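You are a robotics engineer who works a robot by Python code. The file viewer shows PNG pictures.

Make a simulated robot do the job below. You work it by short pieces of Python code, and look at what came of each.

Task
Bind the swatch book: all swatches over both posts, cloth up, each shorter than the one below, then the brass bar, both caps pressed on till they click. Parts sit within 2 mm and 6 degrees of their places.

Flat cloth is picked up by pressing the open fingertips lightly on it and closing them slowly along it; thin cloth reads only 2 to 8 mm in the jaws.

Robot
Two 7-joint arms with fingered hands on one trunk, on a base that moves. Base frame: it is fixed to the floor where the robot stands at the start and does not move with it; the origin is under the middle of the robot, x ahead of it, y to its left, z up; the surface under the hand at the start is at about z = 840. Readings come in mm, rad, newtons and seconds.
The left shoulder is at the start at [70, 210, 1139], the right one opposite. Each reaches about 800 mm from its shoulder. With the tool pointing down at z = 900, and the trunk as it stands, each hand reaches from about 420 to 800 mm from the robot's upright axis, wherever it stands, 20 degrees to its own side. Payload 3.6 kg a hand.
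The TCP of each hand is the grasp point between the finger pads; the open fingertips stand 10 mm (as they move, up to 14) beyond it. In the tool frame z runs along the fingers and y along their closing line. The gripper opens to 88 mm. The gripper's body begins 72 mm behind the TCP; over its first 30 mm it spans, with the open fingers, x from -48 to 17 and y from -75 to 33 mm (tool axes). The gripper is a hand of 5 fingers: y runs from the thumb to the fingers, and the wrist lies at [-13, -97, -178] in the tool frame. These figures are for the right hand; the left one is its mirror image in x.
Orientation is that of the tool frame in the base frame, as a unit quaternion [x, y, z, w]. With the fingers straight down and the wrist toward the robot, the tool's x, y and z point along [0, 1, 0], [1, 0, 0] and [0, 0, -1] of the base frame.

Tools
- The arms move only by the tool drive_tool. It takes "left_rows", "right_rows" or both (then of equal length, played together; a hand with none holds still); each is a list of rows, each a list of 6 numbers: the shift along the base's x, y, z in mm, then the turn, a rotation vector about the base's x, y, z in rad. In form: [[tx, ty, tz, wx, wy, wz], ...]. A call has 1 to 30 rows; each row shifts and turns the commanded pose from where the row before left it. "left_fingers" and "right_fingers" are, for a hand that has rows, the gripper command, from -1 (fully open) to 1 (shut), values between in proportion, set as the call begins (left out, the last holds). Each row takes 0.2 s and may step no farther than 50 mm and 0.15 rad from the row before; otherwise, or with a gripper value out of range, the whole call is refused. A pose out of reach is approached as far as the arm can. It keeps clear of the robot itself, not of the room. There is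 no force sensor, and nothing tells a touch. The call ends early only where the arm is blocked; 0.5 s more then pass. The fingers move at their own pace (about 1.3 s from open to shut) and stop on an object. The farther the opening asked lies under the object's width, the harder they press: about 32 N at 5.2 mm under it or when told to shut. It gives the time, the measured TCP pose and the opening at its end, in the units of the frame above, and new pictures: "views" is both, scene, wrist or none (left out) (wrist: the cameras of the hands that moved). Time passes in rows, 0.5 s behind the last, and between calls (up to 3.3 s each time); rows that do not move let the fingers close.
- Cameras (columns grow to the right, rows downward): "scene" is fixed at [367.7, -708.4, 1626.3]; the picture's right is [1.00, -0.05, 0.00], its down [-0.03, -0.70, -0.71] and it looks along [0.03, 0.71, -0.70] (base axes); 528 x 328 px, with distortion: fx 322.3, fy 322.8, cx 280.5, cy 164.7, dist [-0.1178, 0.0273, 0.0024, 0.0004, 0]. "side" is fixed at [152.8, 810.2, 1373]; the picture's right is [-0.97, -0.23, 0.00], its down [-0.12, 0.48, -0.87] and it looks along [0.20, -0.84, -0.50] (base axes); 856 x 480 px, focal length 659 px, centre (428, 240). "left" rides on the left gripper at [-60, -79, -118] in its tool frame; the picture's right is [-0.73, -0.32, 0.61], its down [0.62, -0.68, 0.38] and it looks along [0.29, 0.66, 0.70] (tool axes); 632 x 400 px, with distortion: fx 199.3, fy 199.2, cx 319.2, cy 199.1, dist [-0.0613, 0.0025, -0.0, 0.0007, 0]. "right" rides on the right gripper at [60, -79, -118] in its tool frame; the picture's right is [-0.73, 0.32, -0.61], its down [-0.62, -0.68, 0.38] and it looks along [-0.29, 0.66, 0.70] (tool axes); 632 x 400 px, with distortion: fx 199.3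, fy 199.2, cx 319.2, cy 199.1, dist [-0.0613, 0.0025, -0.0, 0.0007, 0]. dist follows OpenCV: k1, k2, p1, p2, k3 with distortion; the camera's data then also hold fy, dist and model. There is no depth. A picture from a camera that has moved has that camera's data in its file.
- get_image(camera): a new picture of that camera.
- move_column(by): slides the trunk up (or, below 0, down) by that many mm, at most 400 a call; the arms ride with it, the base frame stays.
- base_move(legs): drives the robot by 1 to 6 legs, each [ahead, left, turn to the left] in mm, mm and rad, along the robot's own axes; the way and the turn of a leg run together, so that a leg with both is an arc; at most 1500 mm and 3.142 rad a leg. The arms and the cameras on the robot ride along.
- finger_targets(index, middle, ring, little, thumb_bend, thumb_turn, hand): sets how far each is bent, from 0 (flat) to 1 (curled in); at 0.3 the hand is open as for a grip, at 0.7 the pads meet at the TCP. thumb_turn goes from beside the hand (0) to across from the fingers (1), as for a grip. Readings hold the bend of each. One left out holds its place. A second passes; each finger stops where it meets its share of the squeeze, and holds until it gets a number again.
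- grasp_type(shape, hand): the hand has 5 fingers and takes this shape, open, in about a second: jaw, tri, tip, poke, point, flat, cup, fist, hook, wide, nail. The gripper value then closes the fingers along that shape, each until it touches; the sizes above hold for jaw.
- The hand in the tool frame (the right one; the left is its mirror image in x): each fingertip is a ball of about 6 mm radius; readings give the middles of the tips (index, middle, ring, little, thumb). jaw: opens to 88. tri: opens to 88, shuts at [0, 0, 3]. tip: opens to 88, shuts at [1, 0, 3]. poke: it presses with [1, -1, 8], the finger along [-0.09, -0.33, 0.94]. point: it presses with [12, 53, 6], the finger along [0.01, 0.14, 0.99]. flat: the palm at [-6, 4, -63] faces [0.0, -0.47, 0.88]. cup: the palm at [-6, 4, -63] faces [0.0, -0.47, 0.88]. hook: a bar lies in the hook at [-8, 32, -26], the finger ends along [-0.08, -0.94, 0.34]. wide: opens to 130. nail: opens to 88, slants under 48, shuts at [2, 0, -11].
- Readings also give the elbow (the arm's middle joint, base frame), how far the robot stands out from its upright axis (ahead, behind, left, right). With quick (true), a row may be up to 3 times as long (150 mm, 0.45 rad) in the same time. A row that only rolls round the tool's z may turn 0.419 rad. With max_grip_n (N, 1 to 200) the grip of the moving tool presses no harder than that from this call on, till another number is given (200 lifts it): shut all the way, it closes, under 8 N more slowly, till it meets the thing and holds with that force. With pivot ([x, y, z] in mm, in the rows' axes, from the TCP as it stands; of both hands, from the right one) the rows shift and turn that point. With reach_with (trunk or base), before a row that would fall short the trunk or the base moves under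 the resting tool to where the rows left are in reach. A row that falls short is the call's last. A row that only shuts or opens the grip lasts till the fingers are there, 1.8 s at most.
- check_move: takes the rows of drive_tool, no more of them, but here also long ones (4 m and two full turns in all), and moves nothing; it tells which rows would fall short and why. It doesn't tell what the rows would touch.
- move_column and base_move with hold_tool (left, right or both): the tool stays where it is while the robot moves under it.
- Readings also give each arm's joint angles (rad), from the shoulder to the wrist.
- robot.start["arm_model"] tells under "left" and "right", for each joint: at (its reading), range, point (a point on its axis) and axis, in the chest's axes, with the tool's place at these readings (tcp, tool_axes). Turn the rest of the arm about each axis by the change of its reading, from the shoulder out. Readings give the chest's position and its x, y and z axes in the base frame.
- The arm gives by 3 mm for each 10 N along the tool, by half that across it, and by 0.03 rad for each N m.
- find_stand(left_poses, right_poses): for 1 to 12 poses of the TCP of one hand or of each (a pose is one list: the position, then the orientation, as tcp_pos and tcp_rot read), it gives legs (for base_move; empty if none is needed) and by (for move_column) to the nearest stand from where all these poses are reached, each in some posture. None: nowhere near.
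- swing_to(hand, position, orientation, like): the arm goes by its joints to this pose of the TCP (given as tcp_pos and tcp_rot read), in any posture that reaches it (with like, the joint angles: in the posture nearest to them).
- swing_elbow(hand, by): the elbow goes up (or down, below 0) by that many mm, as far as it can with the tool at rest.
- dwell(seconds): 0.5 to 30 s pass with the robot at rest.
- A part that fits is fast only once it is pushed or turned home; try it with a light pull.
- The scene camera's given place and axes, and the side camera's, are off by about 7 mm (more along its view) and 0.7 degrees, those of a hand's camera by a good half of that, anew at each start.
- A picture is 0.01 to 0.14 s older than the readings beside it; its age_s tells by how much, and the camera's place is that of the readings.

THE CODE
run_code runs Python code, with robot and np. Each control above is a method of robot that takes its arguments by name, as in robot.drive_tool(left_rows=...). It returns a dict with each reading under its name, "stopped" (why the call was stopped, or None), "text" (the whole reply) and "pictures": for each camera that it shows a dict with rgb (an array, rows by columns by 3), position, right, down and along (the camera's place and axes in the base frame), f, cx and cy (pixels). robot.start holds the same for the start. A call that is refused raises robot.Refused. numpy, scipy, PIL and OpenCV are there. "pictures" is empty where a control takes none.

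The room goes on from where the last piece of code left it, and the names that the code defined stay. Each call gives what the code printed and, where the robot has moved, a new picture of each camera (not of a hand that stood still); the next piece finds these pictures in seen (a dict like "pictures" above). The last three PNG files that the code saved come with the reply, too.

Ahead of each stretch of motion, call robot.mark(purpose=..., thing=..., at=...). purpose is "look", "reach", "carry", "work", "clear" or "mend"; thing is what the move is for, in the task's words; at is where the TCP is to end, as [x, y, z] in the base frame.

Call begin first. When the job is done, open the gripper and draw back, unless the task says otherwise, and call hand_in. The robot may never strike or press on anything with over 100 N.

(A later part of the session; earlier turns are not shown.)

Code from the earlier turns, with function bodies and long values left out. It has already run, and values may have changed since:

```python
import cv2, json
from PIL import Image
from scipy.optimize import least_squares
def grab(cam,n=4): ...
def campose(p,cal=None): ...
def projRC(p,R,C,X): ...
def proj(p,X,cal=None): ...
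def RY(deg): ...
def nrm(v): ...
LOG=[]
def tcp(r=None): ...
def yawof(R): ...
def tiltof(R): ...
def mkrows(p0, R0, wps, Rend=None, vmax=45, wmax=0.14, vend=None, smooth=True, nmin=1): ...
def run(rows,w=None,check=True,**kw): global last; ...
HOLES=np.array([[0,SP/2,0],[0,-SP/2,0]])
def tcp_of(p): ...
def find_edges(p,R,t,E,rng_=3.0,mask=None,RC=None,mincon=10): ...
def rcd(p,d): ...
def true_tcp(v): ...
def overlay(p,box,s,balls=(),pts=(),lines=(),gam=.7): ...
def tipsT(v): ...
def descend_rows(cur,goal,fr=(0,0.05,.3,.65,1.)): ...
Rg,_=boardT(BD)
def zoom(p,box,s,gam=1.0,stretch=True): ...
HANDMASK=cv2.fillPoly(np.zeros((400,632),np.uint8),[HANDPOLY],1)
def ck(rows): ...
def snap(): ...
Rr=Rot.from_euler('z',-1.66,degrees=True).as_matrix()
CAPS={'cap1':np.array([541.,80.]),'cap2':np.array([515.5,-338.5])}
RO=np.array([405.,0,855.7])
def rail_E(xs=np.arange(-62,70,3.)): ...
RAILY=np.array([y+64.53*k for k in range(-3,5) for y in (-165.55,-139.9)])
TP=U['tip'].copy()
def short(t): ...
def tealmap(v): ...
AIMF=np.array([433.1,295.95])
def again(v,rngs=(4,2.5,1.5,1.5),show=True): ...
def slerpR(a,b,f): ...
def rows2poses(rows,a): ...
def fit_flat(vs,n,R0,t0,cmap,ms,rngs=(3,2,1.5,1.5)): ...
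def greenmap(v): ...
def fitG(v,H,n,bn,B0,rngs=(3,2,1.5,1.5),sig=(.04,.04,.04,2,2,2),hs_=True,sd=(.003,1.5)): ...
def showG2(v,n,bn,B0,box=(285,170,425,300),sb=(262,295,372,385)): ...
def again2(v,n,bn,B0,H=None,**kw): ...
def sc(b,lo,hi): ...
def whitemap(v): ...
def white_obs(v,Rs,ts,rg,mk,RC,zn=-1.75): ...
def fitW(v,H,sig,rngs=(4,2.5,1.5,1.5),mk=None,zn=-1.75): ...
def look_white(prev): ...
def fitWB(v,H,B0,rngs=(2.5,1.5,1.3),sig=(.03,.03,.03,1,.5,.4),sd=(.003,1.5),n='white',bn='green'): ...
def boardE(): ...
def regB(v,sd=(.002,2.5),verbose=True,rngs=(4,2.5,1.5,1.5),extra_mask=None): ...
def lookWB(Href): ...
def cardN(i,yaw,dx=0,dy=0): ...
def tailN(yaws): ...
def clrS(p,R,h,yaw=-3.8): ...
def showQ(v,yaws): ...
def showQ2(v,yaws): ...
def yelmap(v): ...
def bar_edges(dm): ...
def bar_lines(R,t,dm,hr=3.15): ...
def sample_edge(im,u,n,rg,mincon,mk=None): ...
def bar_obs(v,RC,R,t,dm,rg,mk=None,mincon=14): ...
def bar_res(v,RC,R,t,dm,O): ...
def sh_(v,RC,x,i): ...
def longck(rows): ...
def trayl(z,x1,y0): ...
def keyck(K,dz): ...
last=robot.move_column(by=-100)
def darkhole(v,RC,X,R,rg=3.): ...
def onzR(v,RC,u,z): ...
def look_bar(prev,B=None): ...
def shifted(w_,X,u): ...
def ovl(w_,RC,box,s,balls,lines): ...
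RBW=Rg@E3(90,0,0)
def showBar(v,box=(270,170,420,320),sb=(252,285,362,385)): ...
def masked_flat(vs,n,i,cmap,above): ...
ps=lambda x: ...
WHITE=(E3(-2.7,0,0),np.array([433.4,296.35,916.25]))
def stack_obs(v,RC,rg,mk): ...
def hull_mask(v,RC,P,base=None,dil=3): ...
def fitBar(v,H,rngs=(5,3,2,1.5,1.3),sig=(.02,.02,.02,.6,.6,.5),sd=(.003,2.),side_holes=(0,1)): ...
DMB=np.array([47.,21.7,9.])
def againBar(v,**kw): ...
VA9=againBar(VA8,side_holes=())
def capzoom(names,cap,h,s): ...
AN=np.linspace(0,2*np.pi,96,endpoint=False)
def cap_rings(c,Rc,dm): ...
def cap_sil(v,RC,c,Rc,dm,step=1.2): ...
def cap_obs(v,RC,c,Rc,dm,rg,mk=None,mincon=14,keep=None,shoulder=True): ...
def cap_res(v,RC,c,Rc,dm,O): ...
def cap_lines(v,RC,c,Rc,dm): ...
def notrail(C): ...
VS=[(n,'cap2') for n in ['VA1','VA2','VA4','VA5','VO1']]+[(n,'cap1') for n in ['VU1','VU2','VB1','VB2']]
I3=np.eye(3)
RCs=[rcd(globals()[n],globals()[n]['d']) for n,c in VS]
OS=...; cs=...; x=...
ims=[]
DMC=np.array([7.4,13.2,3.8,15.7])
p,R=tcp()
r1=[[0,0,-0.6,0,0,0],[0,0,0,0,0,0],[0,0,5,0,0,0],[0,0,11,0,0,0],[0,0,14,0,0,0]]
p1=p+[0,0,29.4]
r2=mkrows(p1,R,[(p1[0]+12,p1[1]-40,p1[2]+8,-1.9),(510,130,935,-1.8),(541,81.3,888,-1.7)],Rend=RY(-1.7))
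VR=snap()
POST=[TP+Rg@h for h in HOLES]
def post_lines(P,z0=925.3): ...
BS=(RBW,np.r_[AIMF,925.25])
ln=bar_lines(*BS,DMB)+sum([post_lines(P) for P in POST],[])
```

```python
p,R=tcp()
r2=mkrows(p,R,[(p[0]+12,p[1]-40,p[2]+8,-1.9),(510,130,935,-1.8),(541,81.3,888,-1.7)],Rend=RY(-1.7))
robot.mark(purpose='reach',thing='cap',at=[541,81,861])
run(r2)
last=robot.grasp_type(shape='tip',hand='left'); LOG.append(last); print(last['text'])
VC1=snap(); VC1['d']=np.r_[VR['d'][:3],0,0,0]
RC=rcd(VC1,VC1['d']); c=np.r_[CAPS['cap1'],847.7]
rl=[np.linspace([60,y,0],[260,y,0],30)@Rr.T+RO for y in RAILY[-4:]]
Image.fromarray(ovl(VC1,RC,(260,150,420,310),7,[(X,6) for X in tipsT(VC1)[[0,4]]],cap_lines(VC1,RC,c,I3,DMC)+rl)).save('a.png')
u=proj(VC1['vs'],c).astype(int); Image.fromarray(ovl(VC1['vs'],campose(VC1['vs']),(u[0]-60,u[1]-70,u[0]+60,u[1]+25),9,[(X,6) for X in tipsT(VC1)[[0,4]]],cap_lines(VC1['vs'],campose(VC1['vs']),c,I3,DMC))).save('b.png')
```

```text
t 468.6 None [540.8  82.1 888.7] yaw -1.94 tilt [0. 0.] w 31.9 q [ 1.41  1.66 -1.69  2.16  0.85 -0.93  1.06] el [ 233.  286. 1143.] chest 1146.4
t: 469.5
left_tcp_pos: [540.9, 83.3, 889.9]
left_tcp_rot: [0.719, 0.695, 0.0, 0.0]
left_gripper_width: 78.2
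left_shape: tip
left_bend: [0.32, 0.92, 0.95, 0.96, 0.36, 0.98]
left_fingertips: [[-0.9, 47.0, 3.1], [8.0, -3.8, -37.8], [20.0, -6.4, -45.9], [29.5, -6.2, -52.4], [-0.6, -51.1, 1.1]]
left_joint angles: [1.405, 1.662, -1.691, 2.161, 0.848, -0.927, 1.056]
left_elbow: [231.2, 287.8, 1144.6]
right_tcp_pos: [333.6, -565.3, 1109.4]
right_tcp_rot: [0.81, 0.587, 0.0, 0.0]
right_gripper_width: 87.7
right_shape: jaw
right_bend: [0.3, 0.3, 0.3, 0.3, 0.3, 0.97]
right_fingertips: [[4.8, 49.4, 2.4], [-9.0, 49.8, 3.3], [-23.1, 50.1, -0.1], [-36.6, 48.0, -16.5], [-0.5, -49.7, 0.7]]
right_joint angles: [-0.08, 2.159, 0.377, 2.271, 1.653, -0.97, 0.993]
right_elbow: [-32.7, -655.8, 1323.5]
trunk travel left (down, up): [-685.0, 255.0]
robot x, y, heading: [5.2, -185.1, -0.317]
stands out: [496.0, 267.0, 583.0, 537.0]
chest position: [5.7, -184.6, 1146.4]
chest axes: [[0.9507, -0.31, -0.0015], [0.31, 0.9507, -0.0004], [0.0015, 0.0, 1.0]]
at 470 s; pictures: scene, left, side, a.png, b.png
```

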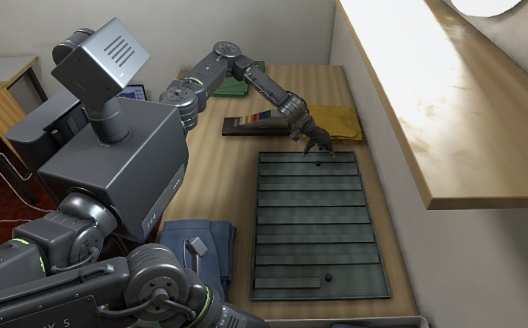

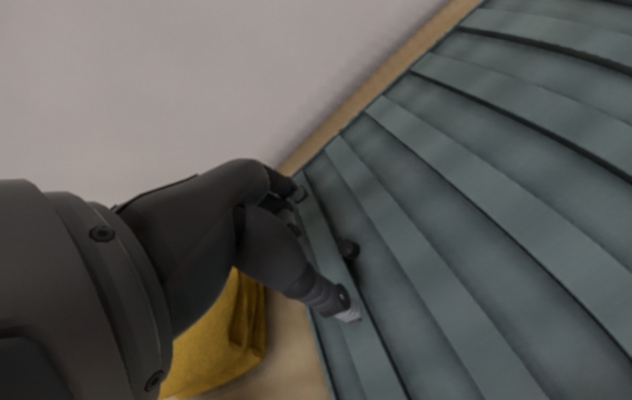

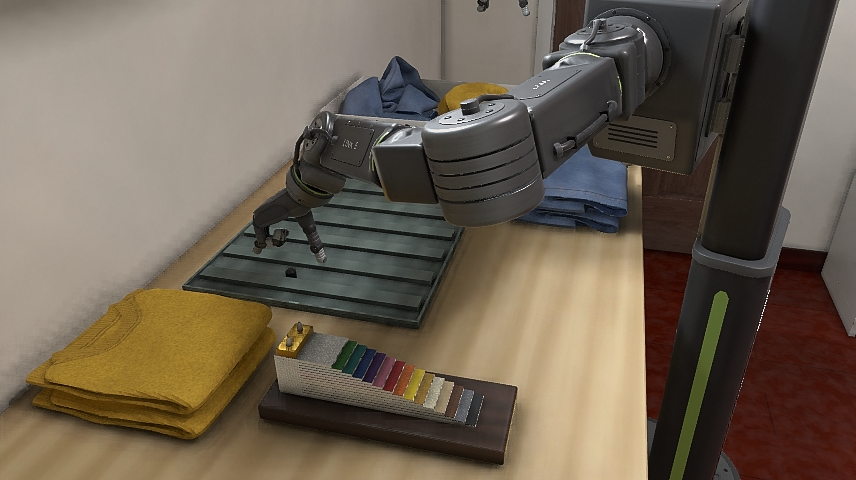

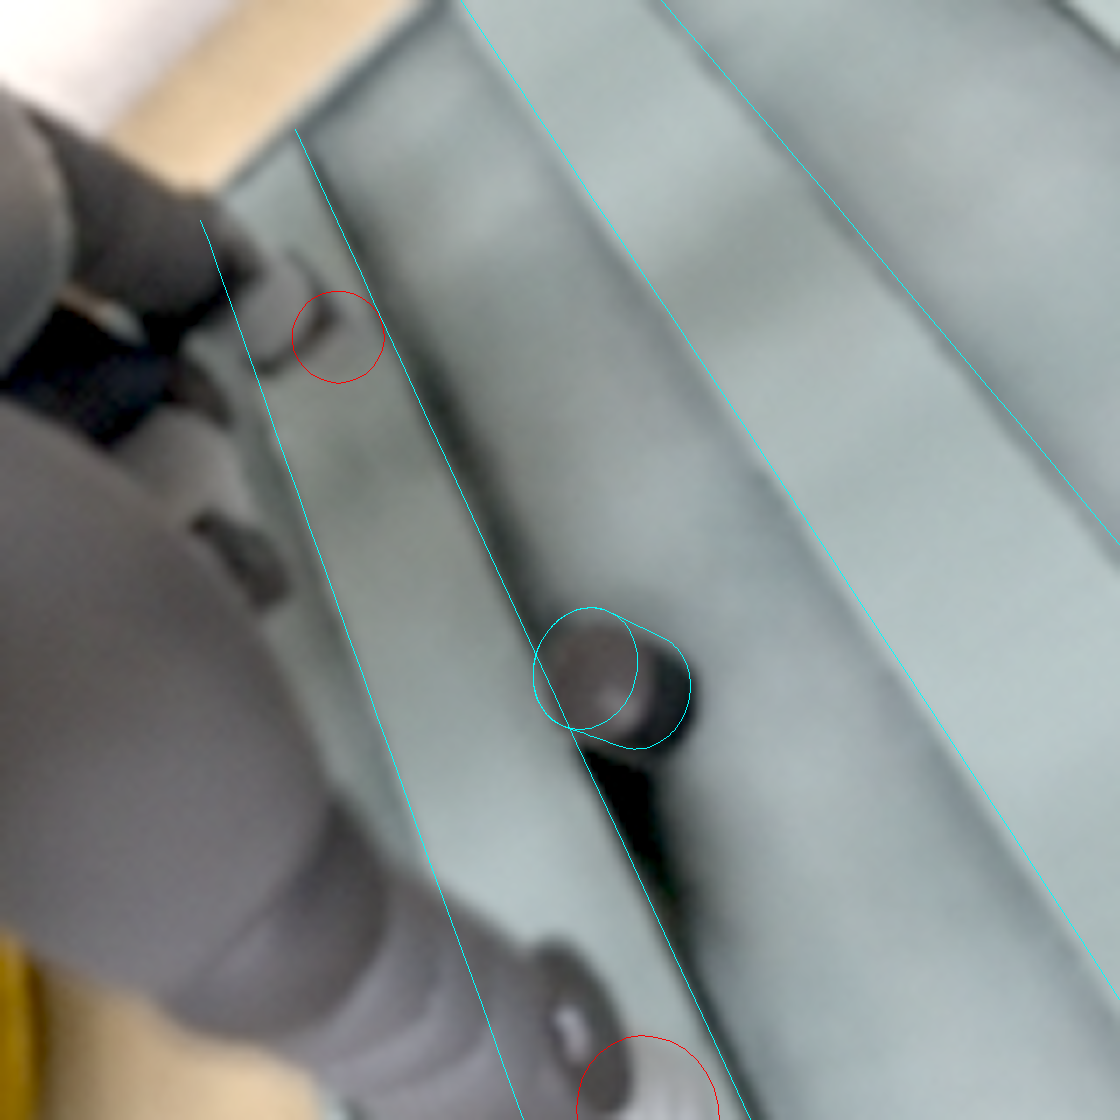

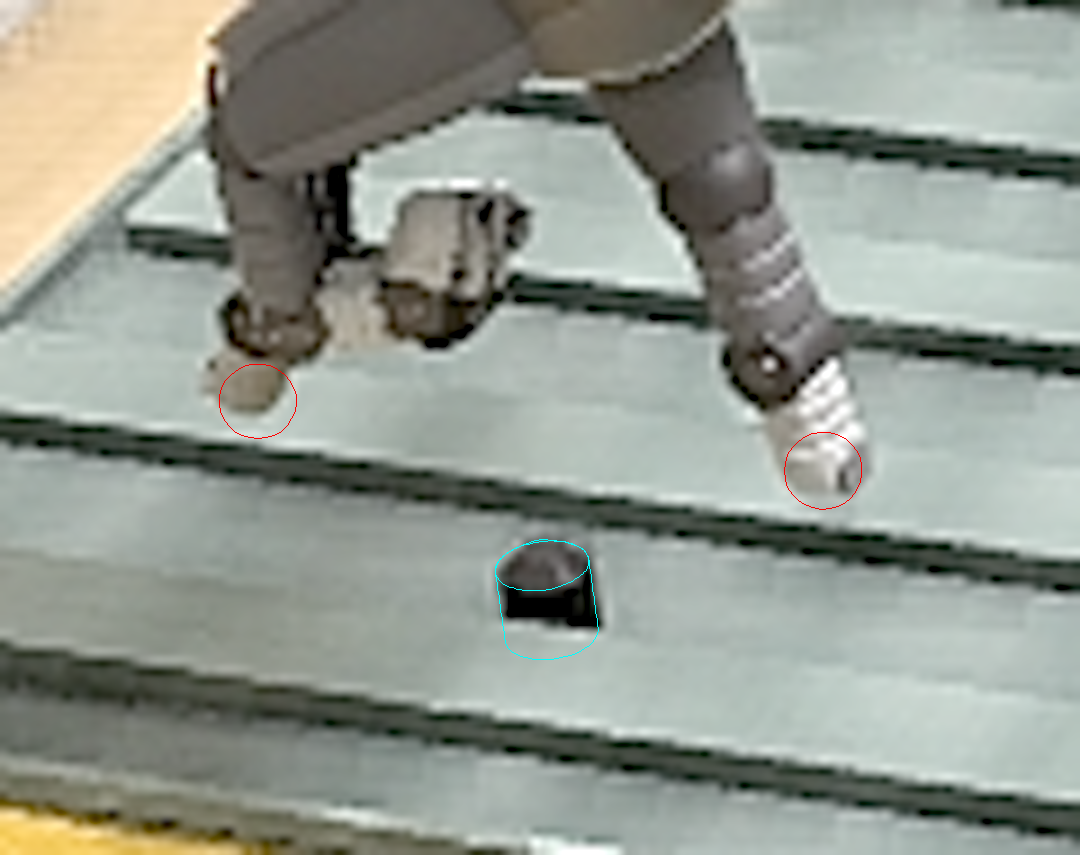

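```python
def fitCapTray(v,cap,rngs=(4,2.5,1.5,1.5),sd=(.004,2.5),use_side=True,sc=1.5):
    d0=v['d'].copy(); c0=CAPS[cap].copy(); x0=np.r_[d0,c0]; x=x0.copy(); sg=np.r_[[sd[0]]*3,[sd[1]]*3,sc,sc]; vs=v['vs']; RS=campose(vs)
    for rg in rngs:
        RC=rcd(v,x[:6]); v['d']=x[:6].copy(); p,R=true_tcp(v); T=tipsT(v); c=np.r_[x[6:],847.7]
        m=HANDMASK.astype(np.uint8).copy()
        for X in T[[0,4]]: cv2.circle(m,tuple(int(q) for q in projRC(v,*RC,X)),14,1,-1)
        cv2.line(m,tuple(int(q) for q in projRC(v,*RC,T[4])),(270,255),1,40); cv2.line(m,tuple(int(q) for q in projRC(v,*RC,T[0])),(265,180),1,30)
        mr=hull_mask(v,RC,np.vstack(cap_rings(c,I3,DMC)),m,7)
        E=rail_E(np.arange(max(p[0]-405-130,-62),min(p[0]-405+100,255),3.)); E=E[(E[:,1]-p[1]>-160)&(E[:,1]-p[1]<110)&~((E[:,1]<-320)&(E[:,0]>95))]
        uv,nn,con,nr=find_edges(v,Rr,RO,E,rg,mr,RC,6); ok=np.isfinite(uv[:,0]); X=np.c_[E[ok,:2],np.zeros(ok.sum())]@Rr.T+RO
        m3=HANDMASK.astype(np.uint8).copy()
        for Xt in T[[0,4]]: cv2.circle(m3,tuple(int(q) for q in projRC(v,*RC,Xt-[0,0,-2])),10,1,-1)
        Ow=cap_obs(v,RC,c,I3,DMC,rg,m3,7)
        Os=cap_obs(vs,RS,c,I3,DMC,min(rg,2),None,14,notrail(RS[1]) if cap=='cap1' else None) if use_side else np.zeros((0,6))
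        def res(x):
            RC=rcd(v,x[:6]); c=np.r_[x[6:],847.7]
            return ((projRC(v,*RC,X)-uv[ok])*nn[ok]).sum(1),cap_res(v,RC,c,I3,DMC,Ow),cap_res(vs,RS,c,I3,DMC,Os)
        def f(x):
            a,b,c_=res(x); r=np.r_[a/1.,b/.5,c_/1.2]; k=max(1,rg/1.5); return np.r_[(x-x0)/sg,np.sign(r)*k*np.sqrt(np.log1p((r/k)**2))]
        x=least_squares(f,x,x_scale=sg).x
    a,b,c_=res(x); v['d']=x[:6].copy(); v['cap']=np.r_[x[6:],847.7]; p,R=true_tcp(v)
    print('n',len(a),len(b),len(c_),'med',[round(float(np.median(np.abs(q))),2) if len(q) else None for q in (a,b,c_)],'d',np.degrees(x[:3]).round(2),x[3:6].round(2),'cap',x[6:].round(2),'tray',((v['cap']-RO)@Rr)[:2].round(1),'tcp',p.round(1),'cap-tcp',(v['cap']-p).round(2),'tilt',np.degrees(tiltof(R)).round(2),'yaw %.2f'%yawof(R))
    print({int(k):(int((E[ok,4]==k).sum()),round(float(np.median(a[E[ok,4]==k])),2)) for k in np.unique(E[ok,4])})
def showCapTray(v,box=(260,150,420,310),s=7):
    RC=rcd(v,v['d']); c=v['cap']; rl=[np.linspace([-60,y,0],[260,y,0],60)@Rr.T+RO for y in RAILY if abs(y-c[1])<70]; B=[(X,6) for X in tipsT(v)[[0,4]]]
    Image.fromarray(ovl(v,RC,box,s,B,cap_lines(v,RC,c,I3,DMC)+rl)).save('a.png')
    u=proj(v['vs'],c).astype(int); Image.fromarray(ovl(v['vs'],campose(v['vs']),(u[0]-45,u[1]-55,u[0]+45,u[1]+20),11,B,cap_lines(v['vs'],campose(v['vs']),c,I3,DMC))).save('b.png')
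fitCapTray(VC1,'cap1'); showCapTray(VC1)
print(tcp_of(VC1)[0],VC1['read'].get('left_fingertips'),VC1['read'].get('left_gripper_width'))
```

```text
n 395 66 26 med [0.2, 0.14, 0.4] d [ 0.13 -0.11  0.01] [ 0.88 -1.4   2.33] cap [541.09  80.12] tray [133.7  84. ] tcp [541.3  81.9 891. ] cap-tcp [ -0.24  -1.8  -43.27] tilt [ 0.2  -0.09 -0.  ] yaw -1.94
{19: (55, -0.04), 20: (66, 0.07), 21: (75, 0.24), 22: (75, 0.44), 23: (71, 0.36), 24: (28, 0.19), 25: (25, -0.05)}
[540.45  83.31 888.64] None None
at 470 s; pictures: a.png, b.png
```

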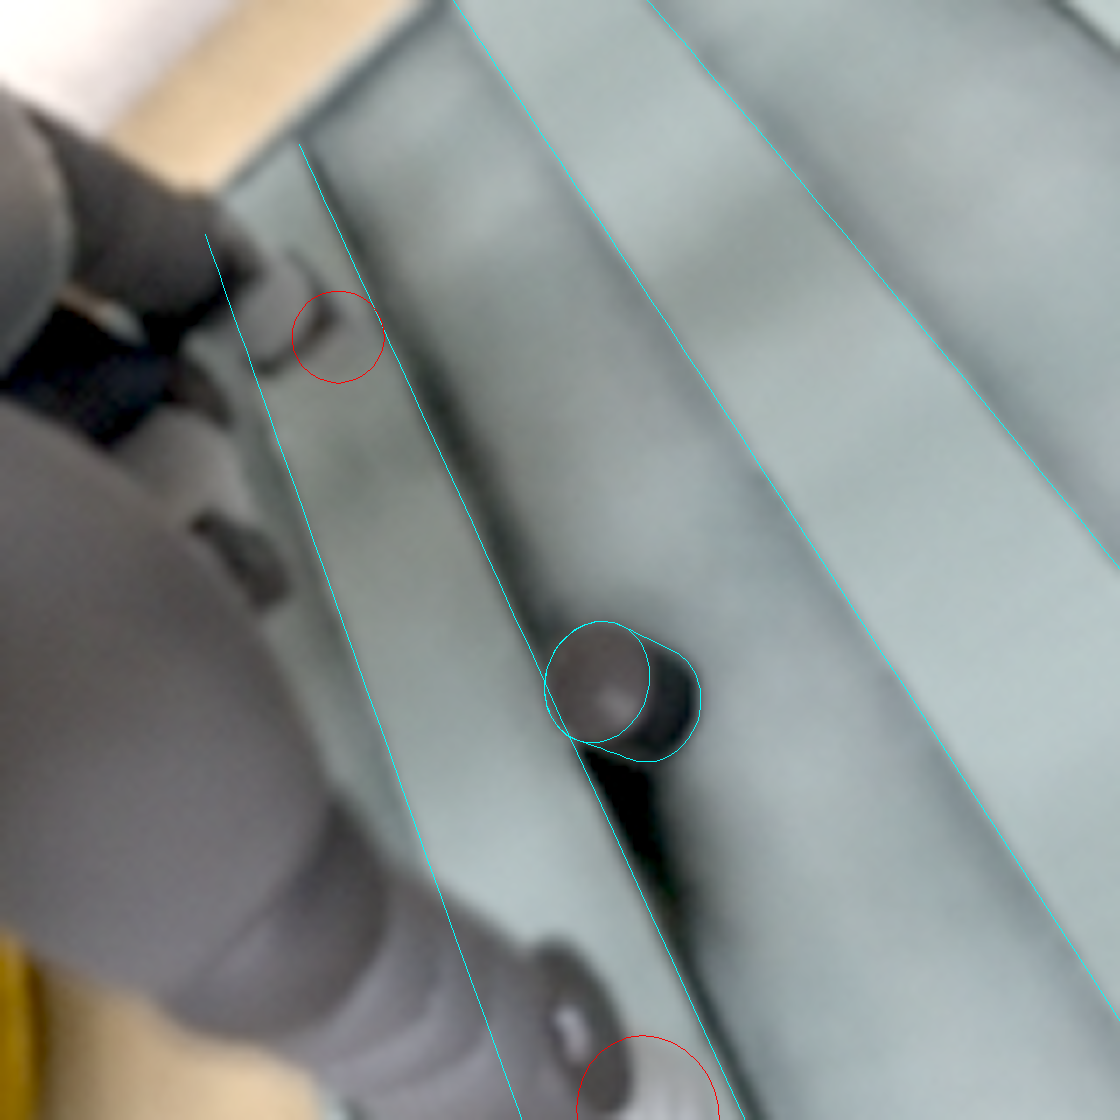

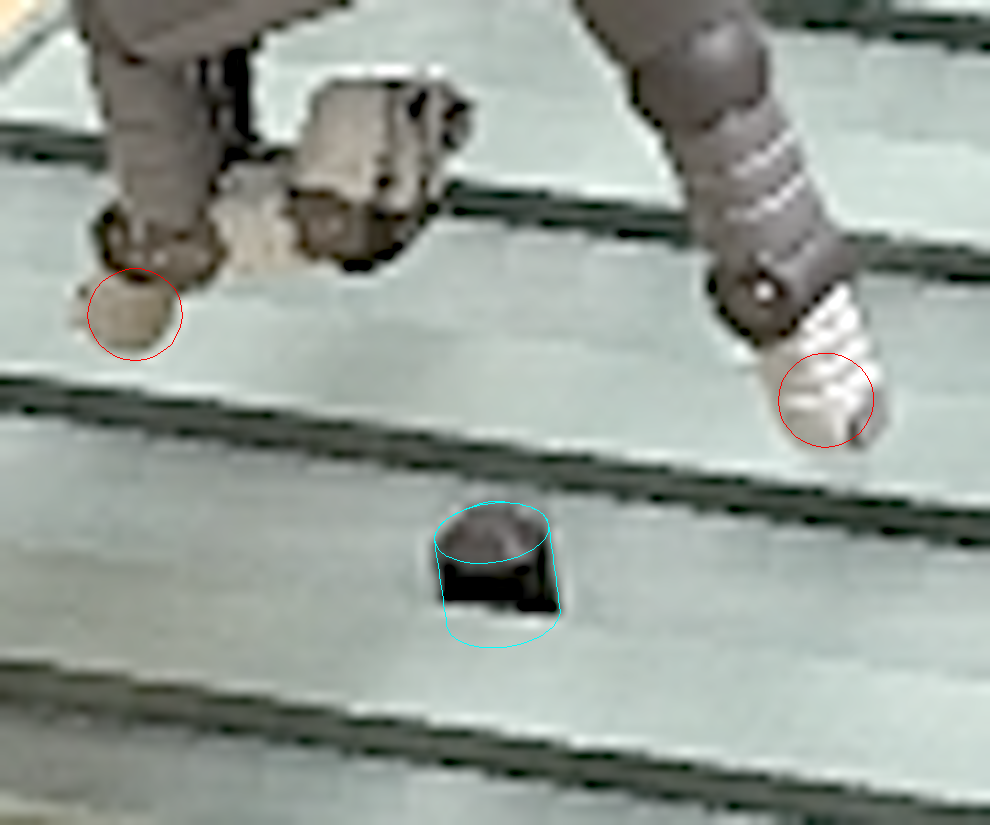

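```python
v=VC1; RC=rcd(v,v['d']); RS=campose(v['vs']); u=proj(v['vs'],v['cap']).astype(int)
uw=np.array([260,150])+np.array([285,312])/7-.5; us=np.array([u[0]-45,u[1]-55])+np.array([127,303])/11-.5
X=least_squares(lambda X:np.r_[projRC(v,*RC,X)-uw,projRC(v['vs'],*RS,X)-us],tipsT(v)[0]); p,R=true_tcp(v); print((X.x-p)@R,X.fun)
cand=[k for k,o in list(globals().items()) if isinstance(o,dict) and o.get('name')=='left' and 'r' in o and o['r'].get('left_shape')=='tip']
print([(k,globals()[k]['r']['left_gripper_width']) for k in cand])
v2=grab('left',4); v2['r']=last; v2['d']=v['d']
```

```text
[ 1.38 48.73 -2.86] [ 1.01  1.26 -1.68 -1.9 ]
[('v', 78.2), ('VB1', 53.9), ('VB2', 53.9), ('vv', 53.3), ('VG1', 53.2), ('VG2', 53.2), ('VG3', 40.2), ('VR1', 52.7), ('VR2', 52.7), ('VR3', 41.3), ('VR4', 40.8), ('VR5', 40.6), ('VR6', 40.9), ('VR7', 41.2), ('VR8', 61.8), ('VR9', 61.8), ('VR10', 39.6), ('VR11', 41.0), ('VR12', 37.6), ('VR13', 35.6), ('VR14', 38.2), ('VR15', 41.2), ('VR16', 42.8), ('VR17', 26.8), ('VR24', 77.4), ('VR25', 55.6), ('VR26', 55.3), ('VR27', 55.3), ('VR28', 40.2), ('VR29', 40.6), ('VR30', 40.8), ('VR31', 40.6), ('VR32', 40.6), ('VR33', 40.7), ('VR34', 40.6), ('VR35', 40.6), ('VR36', 33.7), ('VR37', 33.9), ('vs_', 54.8), ('VT1', 53.3), ('VT2', 53.3), ('VT3', 53.3), ('VT4', 42.6), ('VT5', 38.9), ('VT6', 41.0), ('VC1', 78.2), ('VC2', 52.9), ('VC3', 42.0), ('VC4', 40.7), ('VC5', 40.7), ('VO1', 53.0), ('VO2', 53.0), ('VO3', 41.5), ('VO4', 40.8), ('VO5', 40.9), ('VQ1', 58.6), ('VQ2', 58.6), ('VQ3', 58.6), ('VQ4', 58.6), ('VQ5', 59.0), ('VQ6', 45.2), ('VQ7', 42.8), ('VY1', 55.2), ('VY2', 55.2), ('VY3', 41.3), ('VY4', 41.3), ('VY5', 41.0), ('VY6', 41.0), ('VP1', 52.2), ('VP2', 52.2), ('VP3', 41.1), ('VP4', 41.1), ('VPX', 39.4), ('VF1', 80.5), ('VF2', 80.5), ('VF3', 83.0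), ('VF4', 77.7), ('VF5', 77.7), ('VF6', 27.3), ('VF7', 25.7), ('VP3b', 41.1), ('VP5', 40.8), ('VP6', 40.9), ('VP7', 40.9), ('VU1', 52.8), ('VU2', 50.4), ('VU3', 40.9), ('VU4', 41.2), ('VU5', 41.2), ('VU6', 41.2), ('VB3', 41.6), ('VB4', 40.7), ('VB5', 40.7), ('VB6', 40.6), ('VB7', 40.7), ('VF0', 38.9), ('VF8', 0.1), ('VF9', 0.1), ('VG2b', 53.2), ('VG4', 40.7), ('VG5', 40.7), ('u2', 40.7), ('VG5n', 40.7), ('VG6', 41.1), ('VG7', 54.4), ('VW1', 52.2), ('VW2', 52.2), ('VW3', 41.1), ('VW4', 40.3), ('VW4n', 40.3), ('VW5', 40.9), ('VW5n', 40.9), ('VW6', 40.9), ('VW6n', 40.9), ('VW7', 41.4), ('VW7n', 41.4), ('VW8', 41.2), ('VW8n', 41.2), ('VW9', 56.4)]
at 470 s; pictures: none, as the robot has not moved
```

```python
ims=[]
for nm in ['VC1','VR24','VF4','VW1','VW3','VF6']:
    w_=globals()[nm]; d=w_.get('d',np.zeros(6)); RC=rcd(w_,d); print(nm,w_['r']['left_gripper_width'],w_['r']['left_fingertips'][0],w_['r']['left_fingertips'][4],w_['r']['left_bend'])
    ims.append(ovl(w_,RC,(270,165,380,335),4,[(X,6) for X in tipsT(w_)[[0,4]]],[]))
Image.fromarray(np.vstack([np.hstack(ims[:3]),np.hstack(ims[3:])])).save('a.png')
```

```text
VC1 78.2 [-0.9, 47.0, 3.1] [-0.6, -51.1, 1.1] [0.32, 0.92, 0.95, 0.96, 0.36, 0.98]
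VR24 77.4 [-0.6, 48.7, 3.2] [-0.3, -49.6, 1.3] [0.31, 0.92, 0.92, 0.93, 0.35, 0.98]
VF4 77.7 [-1.0, 50.1, 1.6] [-0.2, -50.2, 0.6] [0.31, 0.93, 0.95, 0.97, 0.34, 0.98]
VW1 52.2 [-0.4, 32.3, 2.2] [-0.6, -32.0, 3.2] [0.46, 0.93, 0.95, 0.96, 0.47, 1.0]
VW3 41.1 [-1.5, 26.8, 3.2] [-0.2, -27.9, 1.8] [0.5, 0.97, 0.98, 0.99, 0.54, 1.0]
VF6 27.3 [-1.0, 16.3, 2.6] [0.2, -17.9, 2.1] [0.61, 0.93, 0.95, 0.96, 0.57, 1.0]
at 470 s; pictures: a.png
```

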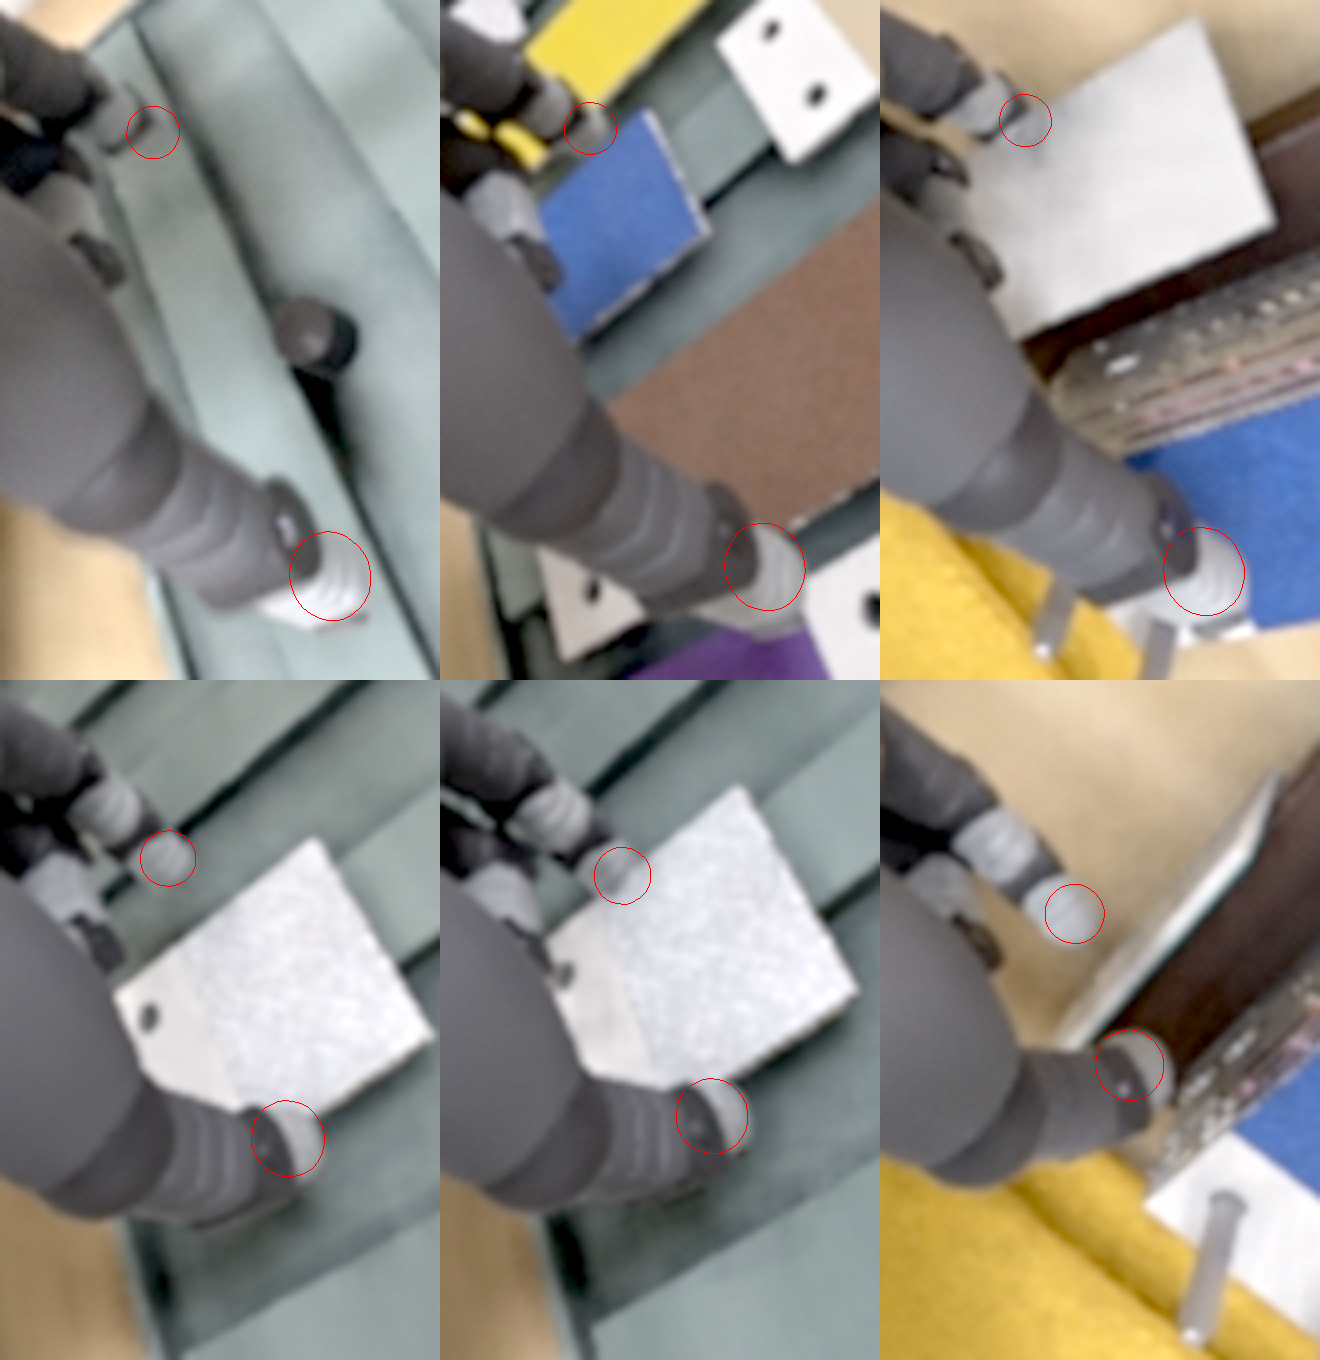

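```python
p,R=true_tcp(VC1); goal=(np.array([VC1['cap'][0]+.5,VC1['cap'][1]+.0,859.7]),RY(-1.7))
rows=descend_rows((p,R),goal,fr=(0.03,.13,.33,.6,.83,.96,1.))
print(np.round(rows,3))
run(rows,w=26)
def nextd(v,u): return np.r_[v['d'][:3],v['d'][3:]+tcp_of(v)[0]-np.array(v['r']['left_tcp_pos'])+np.array(u['r']['left_tcp_pos'])-tcp_of(u)[0]]
CAPS['cap1']=VC1['cap'][:2].copy()
VC2=snap(); VC2['d']=nextd(VC1,VC2); fitCapTray(VC2,'cap1',sc=.5); showCapTray(VC2,(280,185,380,285),11); print(last['left_fingertips'],tipsT(VC2)[[0,4]]-VC2['cap'])
```

```text
[[ 0.13 -0.9  -0.94 -0.    0.    0.  ]
 [ 0.13 -0.9  -3.13 -0.    0.    0.  ]
 [ 0.    0.   -6.25  0.    0.    0.  ]
 [ 0.    0.   -8.44  0.    0.    0.  ]
 [ 0.    0.   -7.19  0.    0.    0.  ]
 [ 0.    0.   -4.07  0.    0.    0.  ]
 [ 0.    0.   -1.25  0.    0.    0.  ]]
t 471.7 None [540.8  79.9 858.1] yaw -1.38 tilt [ 0.08 -0.08] w 24.8 q [ 1.34  1.62 -1.74  2.13  0.73 -0.87  1.16] el [ 240.  285. 1140.] chest 1146.4
n 355 51 26 med [0.2, 0.36, 0.32] d [-0.02 -0.1   0.07] [ 1.71 -1.03  2.76] cap [541.06  80.46] tray [133.7  84.4] tcp [540.7  79.1 858.9] cap-tcp [  0.34   1.34 -11.2 ] tilt [ 0.13 -0.02  0.  ] yaw -1.47
{19: (51, -0.04), 20: (62, 0.01), 21: (70, 0.21), 22: (71, 0.43), 23: (68, 0.32), 24: (16, 0.23), 25: (17, 0.07)}
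[[-0.6, 19.1, 4.0], [7.5, -3.6, -40.0], [20.0, -6.4, -45.9], [29.5, -6.2, -52.4], [-0.1, -18.4, 2.5]] [[ 18.74  -2.42   7.2 ]
 [-18.73  -0.97   8.7 ]]
at 472 s; pictures: scene, left, side, a.png, b.png
```

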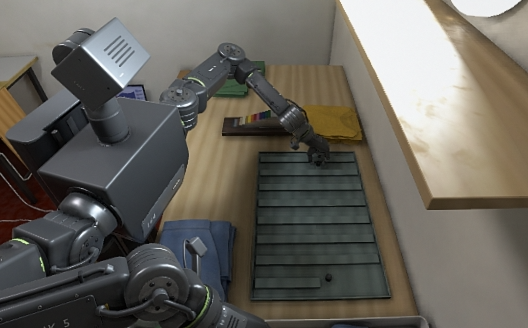

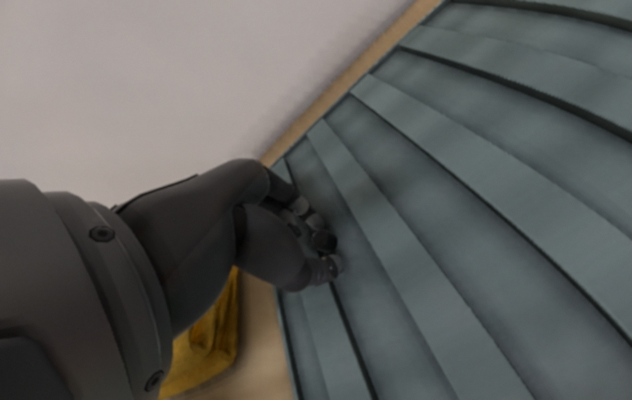

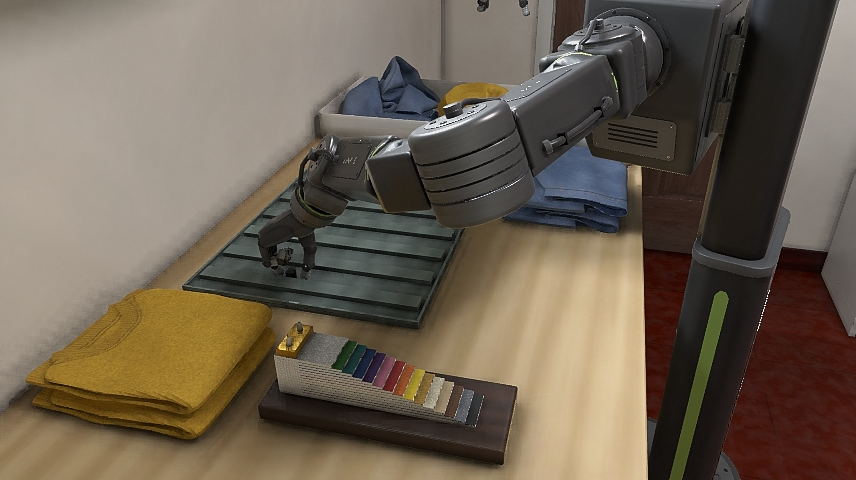

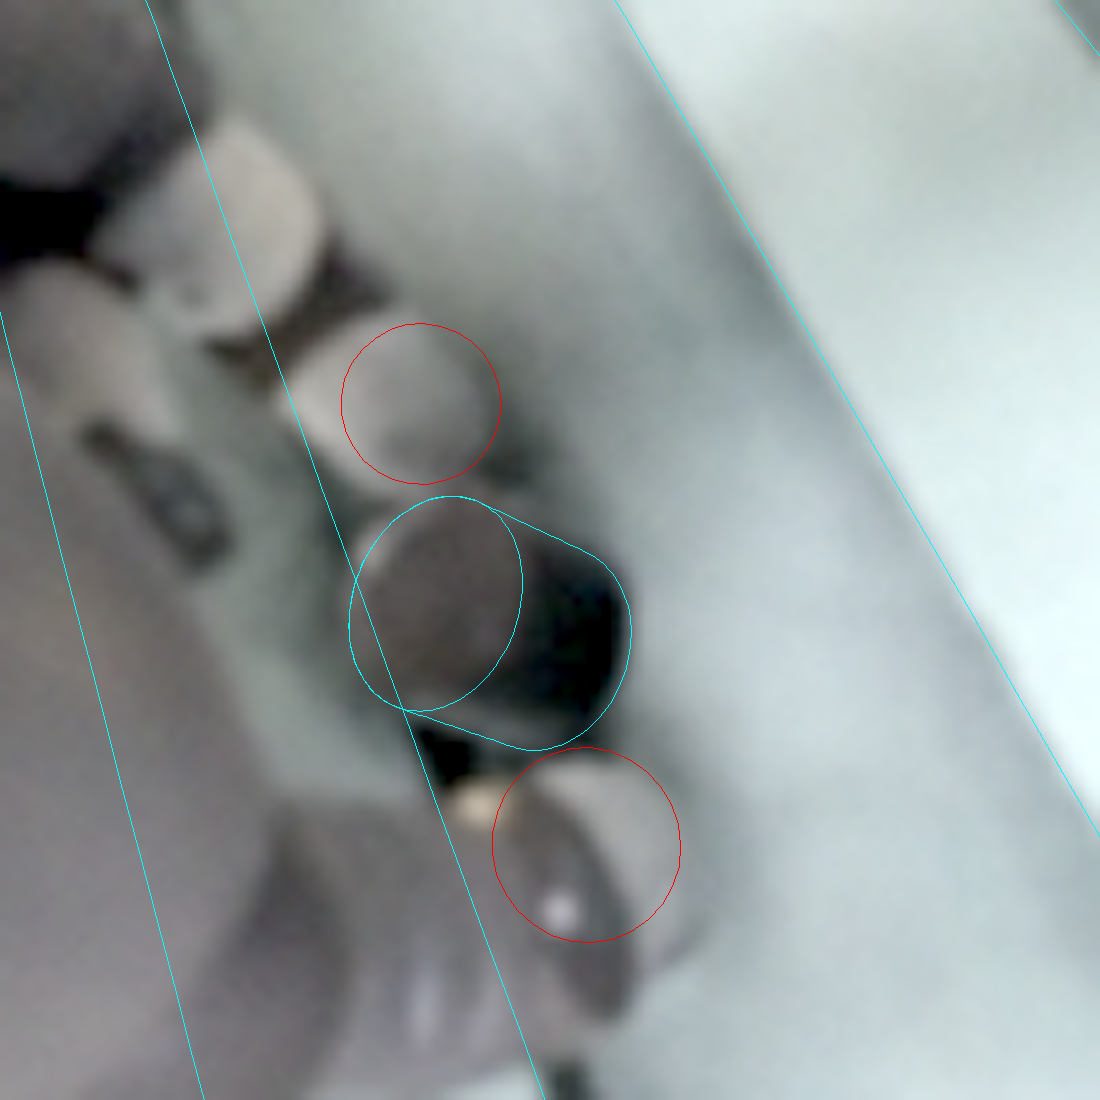

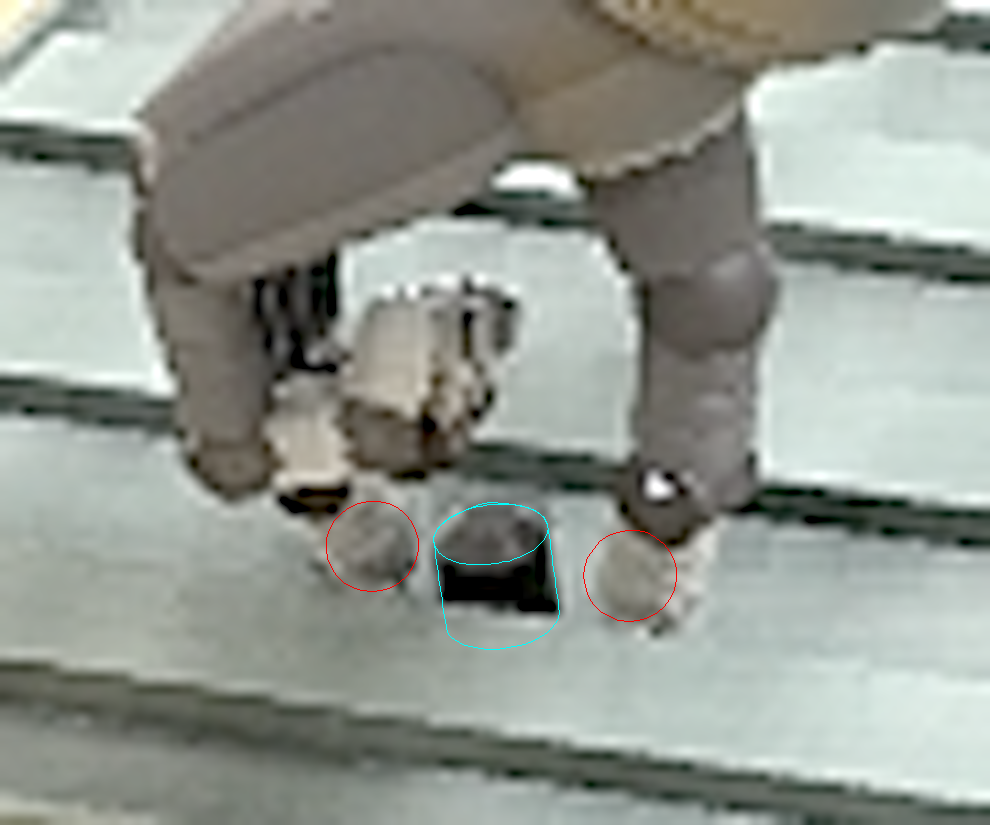

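```python
run([[0.1,1.4,1.3,0,0,0]])
VC3=snap(); VC3['d']=nextd(VC2,VC3); fitCapTray(VC3,'cap1',sc=.3); showCapTray(VC3,(280,185,380,285),11); print(last['left_fingertips'],tipsT(VC3)[[0,4]]-VC3['cap'])
off=tipsT(VC3)[[0,4]].mean(0)-VC3['cap']; print(off)
```

```text
t 472.3 None [541.3  81.4 858.9] yaw -1.38 tilt [ 0.08 -0.08] w 24.5 q [ 1.35  1.62 -1.74  2.13  0.74 -0.87  1.15] el [ 241.  282. 1140.] chest 1146.4
n 356 54 26 med [0.2, 0.32, 0.43] d [-0.01 -0.1   0.12] [ 1.42 -0.38  2.18] cap [541.09  80.19] tray [133.7  84.1] tcp [541.   80.5 860.1] cap-tcp [  0.13  -0.34 -12.36] tilt [ 0.09 -0.01 -0.  ] yaw -1.46
{19: (51, -0.0), 20: (61, 0.02), 21: (70, 0.2), 22: (71, 0.5), 23: (68, 0.35), 24: (17, 0.2), 25: (18, 0.12)}
[[-0.6, 19.1, 4.0], [7.5, -3.6, -40.0], [20.0, -6.4, -45.9], [29.5, -6.2, -52.4], [-0.1, -18.4, 2.5]] [[ 18.95  -0.74   8.36]
 [-18.53   0.72   9.86]]
[ 0.21 -0.01  9.11]
at 472 s; pictures: scene, side, a.png, b.png
```

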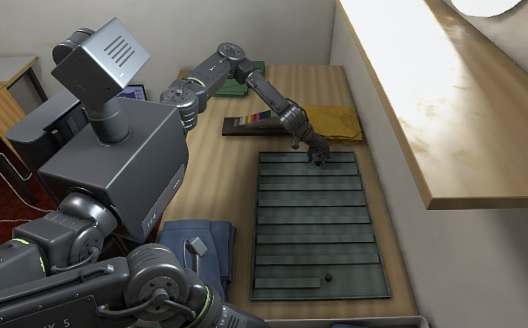

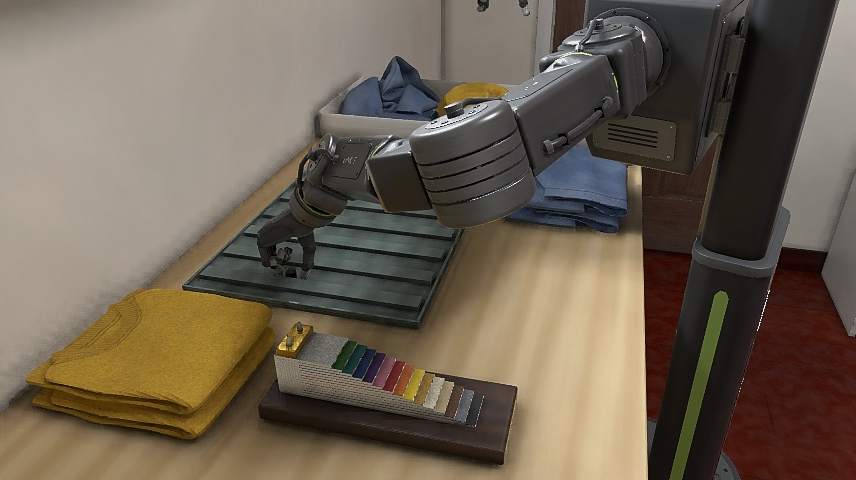

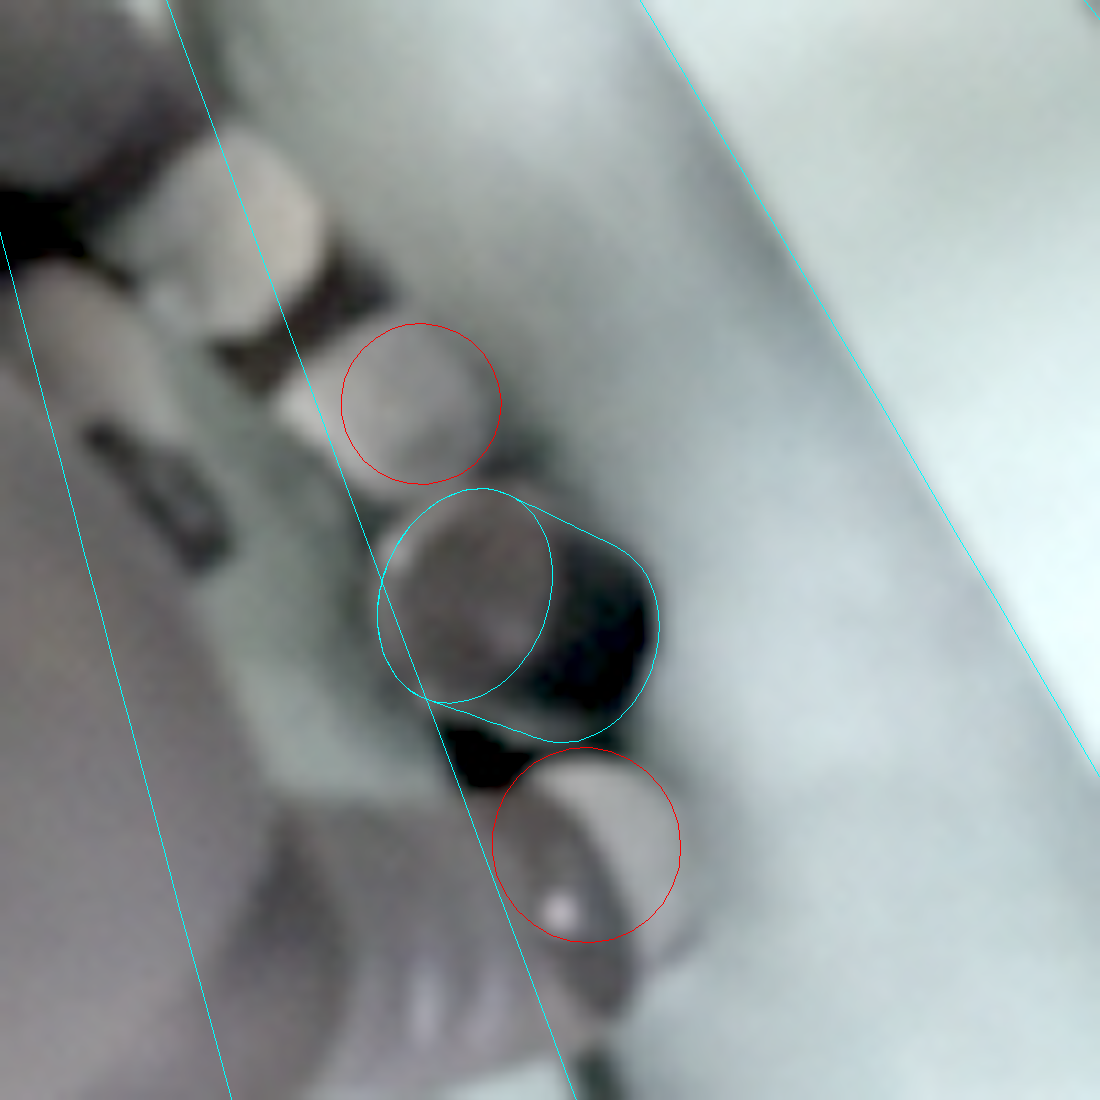

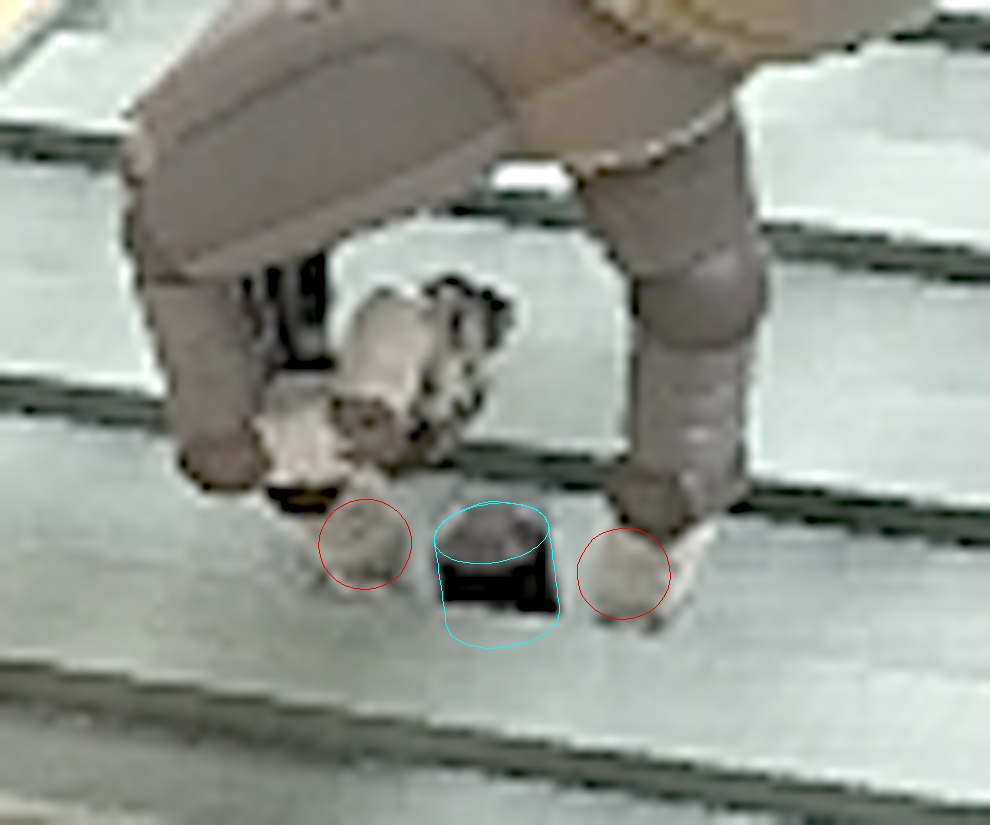

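```python
run([[0,0,0,0,0,0]]*2,w=7,max_grip_n=12)
VC4=snap(); VC4['d']=nextd(VC3,VC4); fitCapTray(VC4,'cap1',sc=1.); showCapTray(VC4,(280,185,380,285),11); print(last['left_fingertips'],tipsT(VC4)[[0,4]]-VC4['cap'])
```

```text
t 473.7 None [541.3  81.3 858.9] yaw -1.38 tilt [ 0.08 -0.08] w 13.5 q [ 1.35  1.62 -1.74  2.13  0.74 -0.87  1.15] el [ 241.  282. 1140.] chest 1146.4
n 356 31 26 med [0.2, 0.26, 0.51] d [ 0.02 -0.13  0.14] [ 1.93 -0.32  2.34] cap [540.13  79.87] tray [132.8  83.8] tcp [541.4  80.5 860.2] cap-tcp [ -1.23  -0.61 -12.51] tilt [ 0.13 -0.04 -0.  ] yaw -1.45
{19: (51, 0.0), 20: (61, 0.03), 21: (70, 0.17), 22: (71, 0.51), 23: (68, 0.31), 24: (17, 0.2), 25: (18, 0.05)}
[[-1.5, 9.8, 3.1], [7.9, -3.2, -44.3], [21.2, -5.5, -49.8], [30.3, -7.3, -54.6], [0.0, -11.5, 1.8]] [[ 10.99  -1.13   9.41]
 [-10.26   0.91  10.71]]
at 474 s; pictures: scene, left, side, a.png, b.png
```

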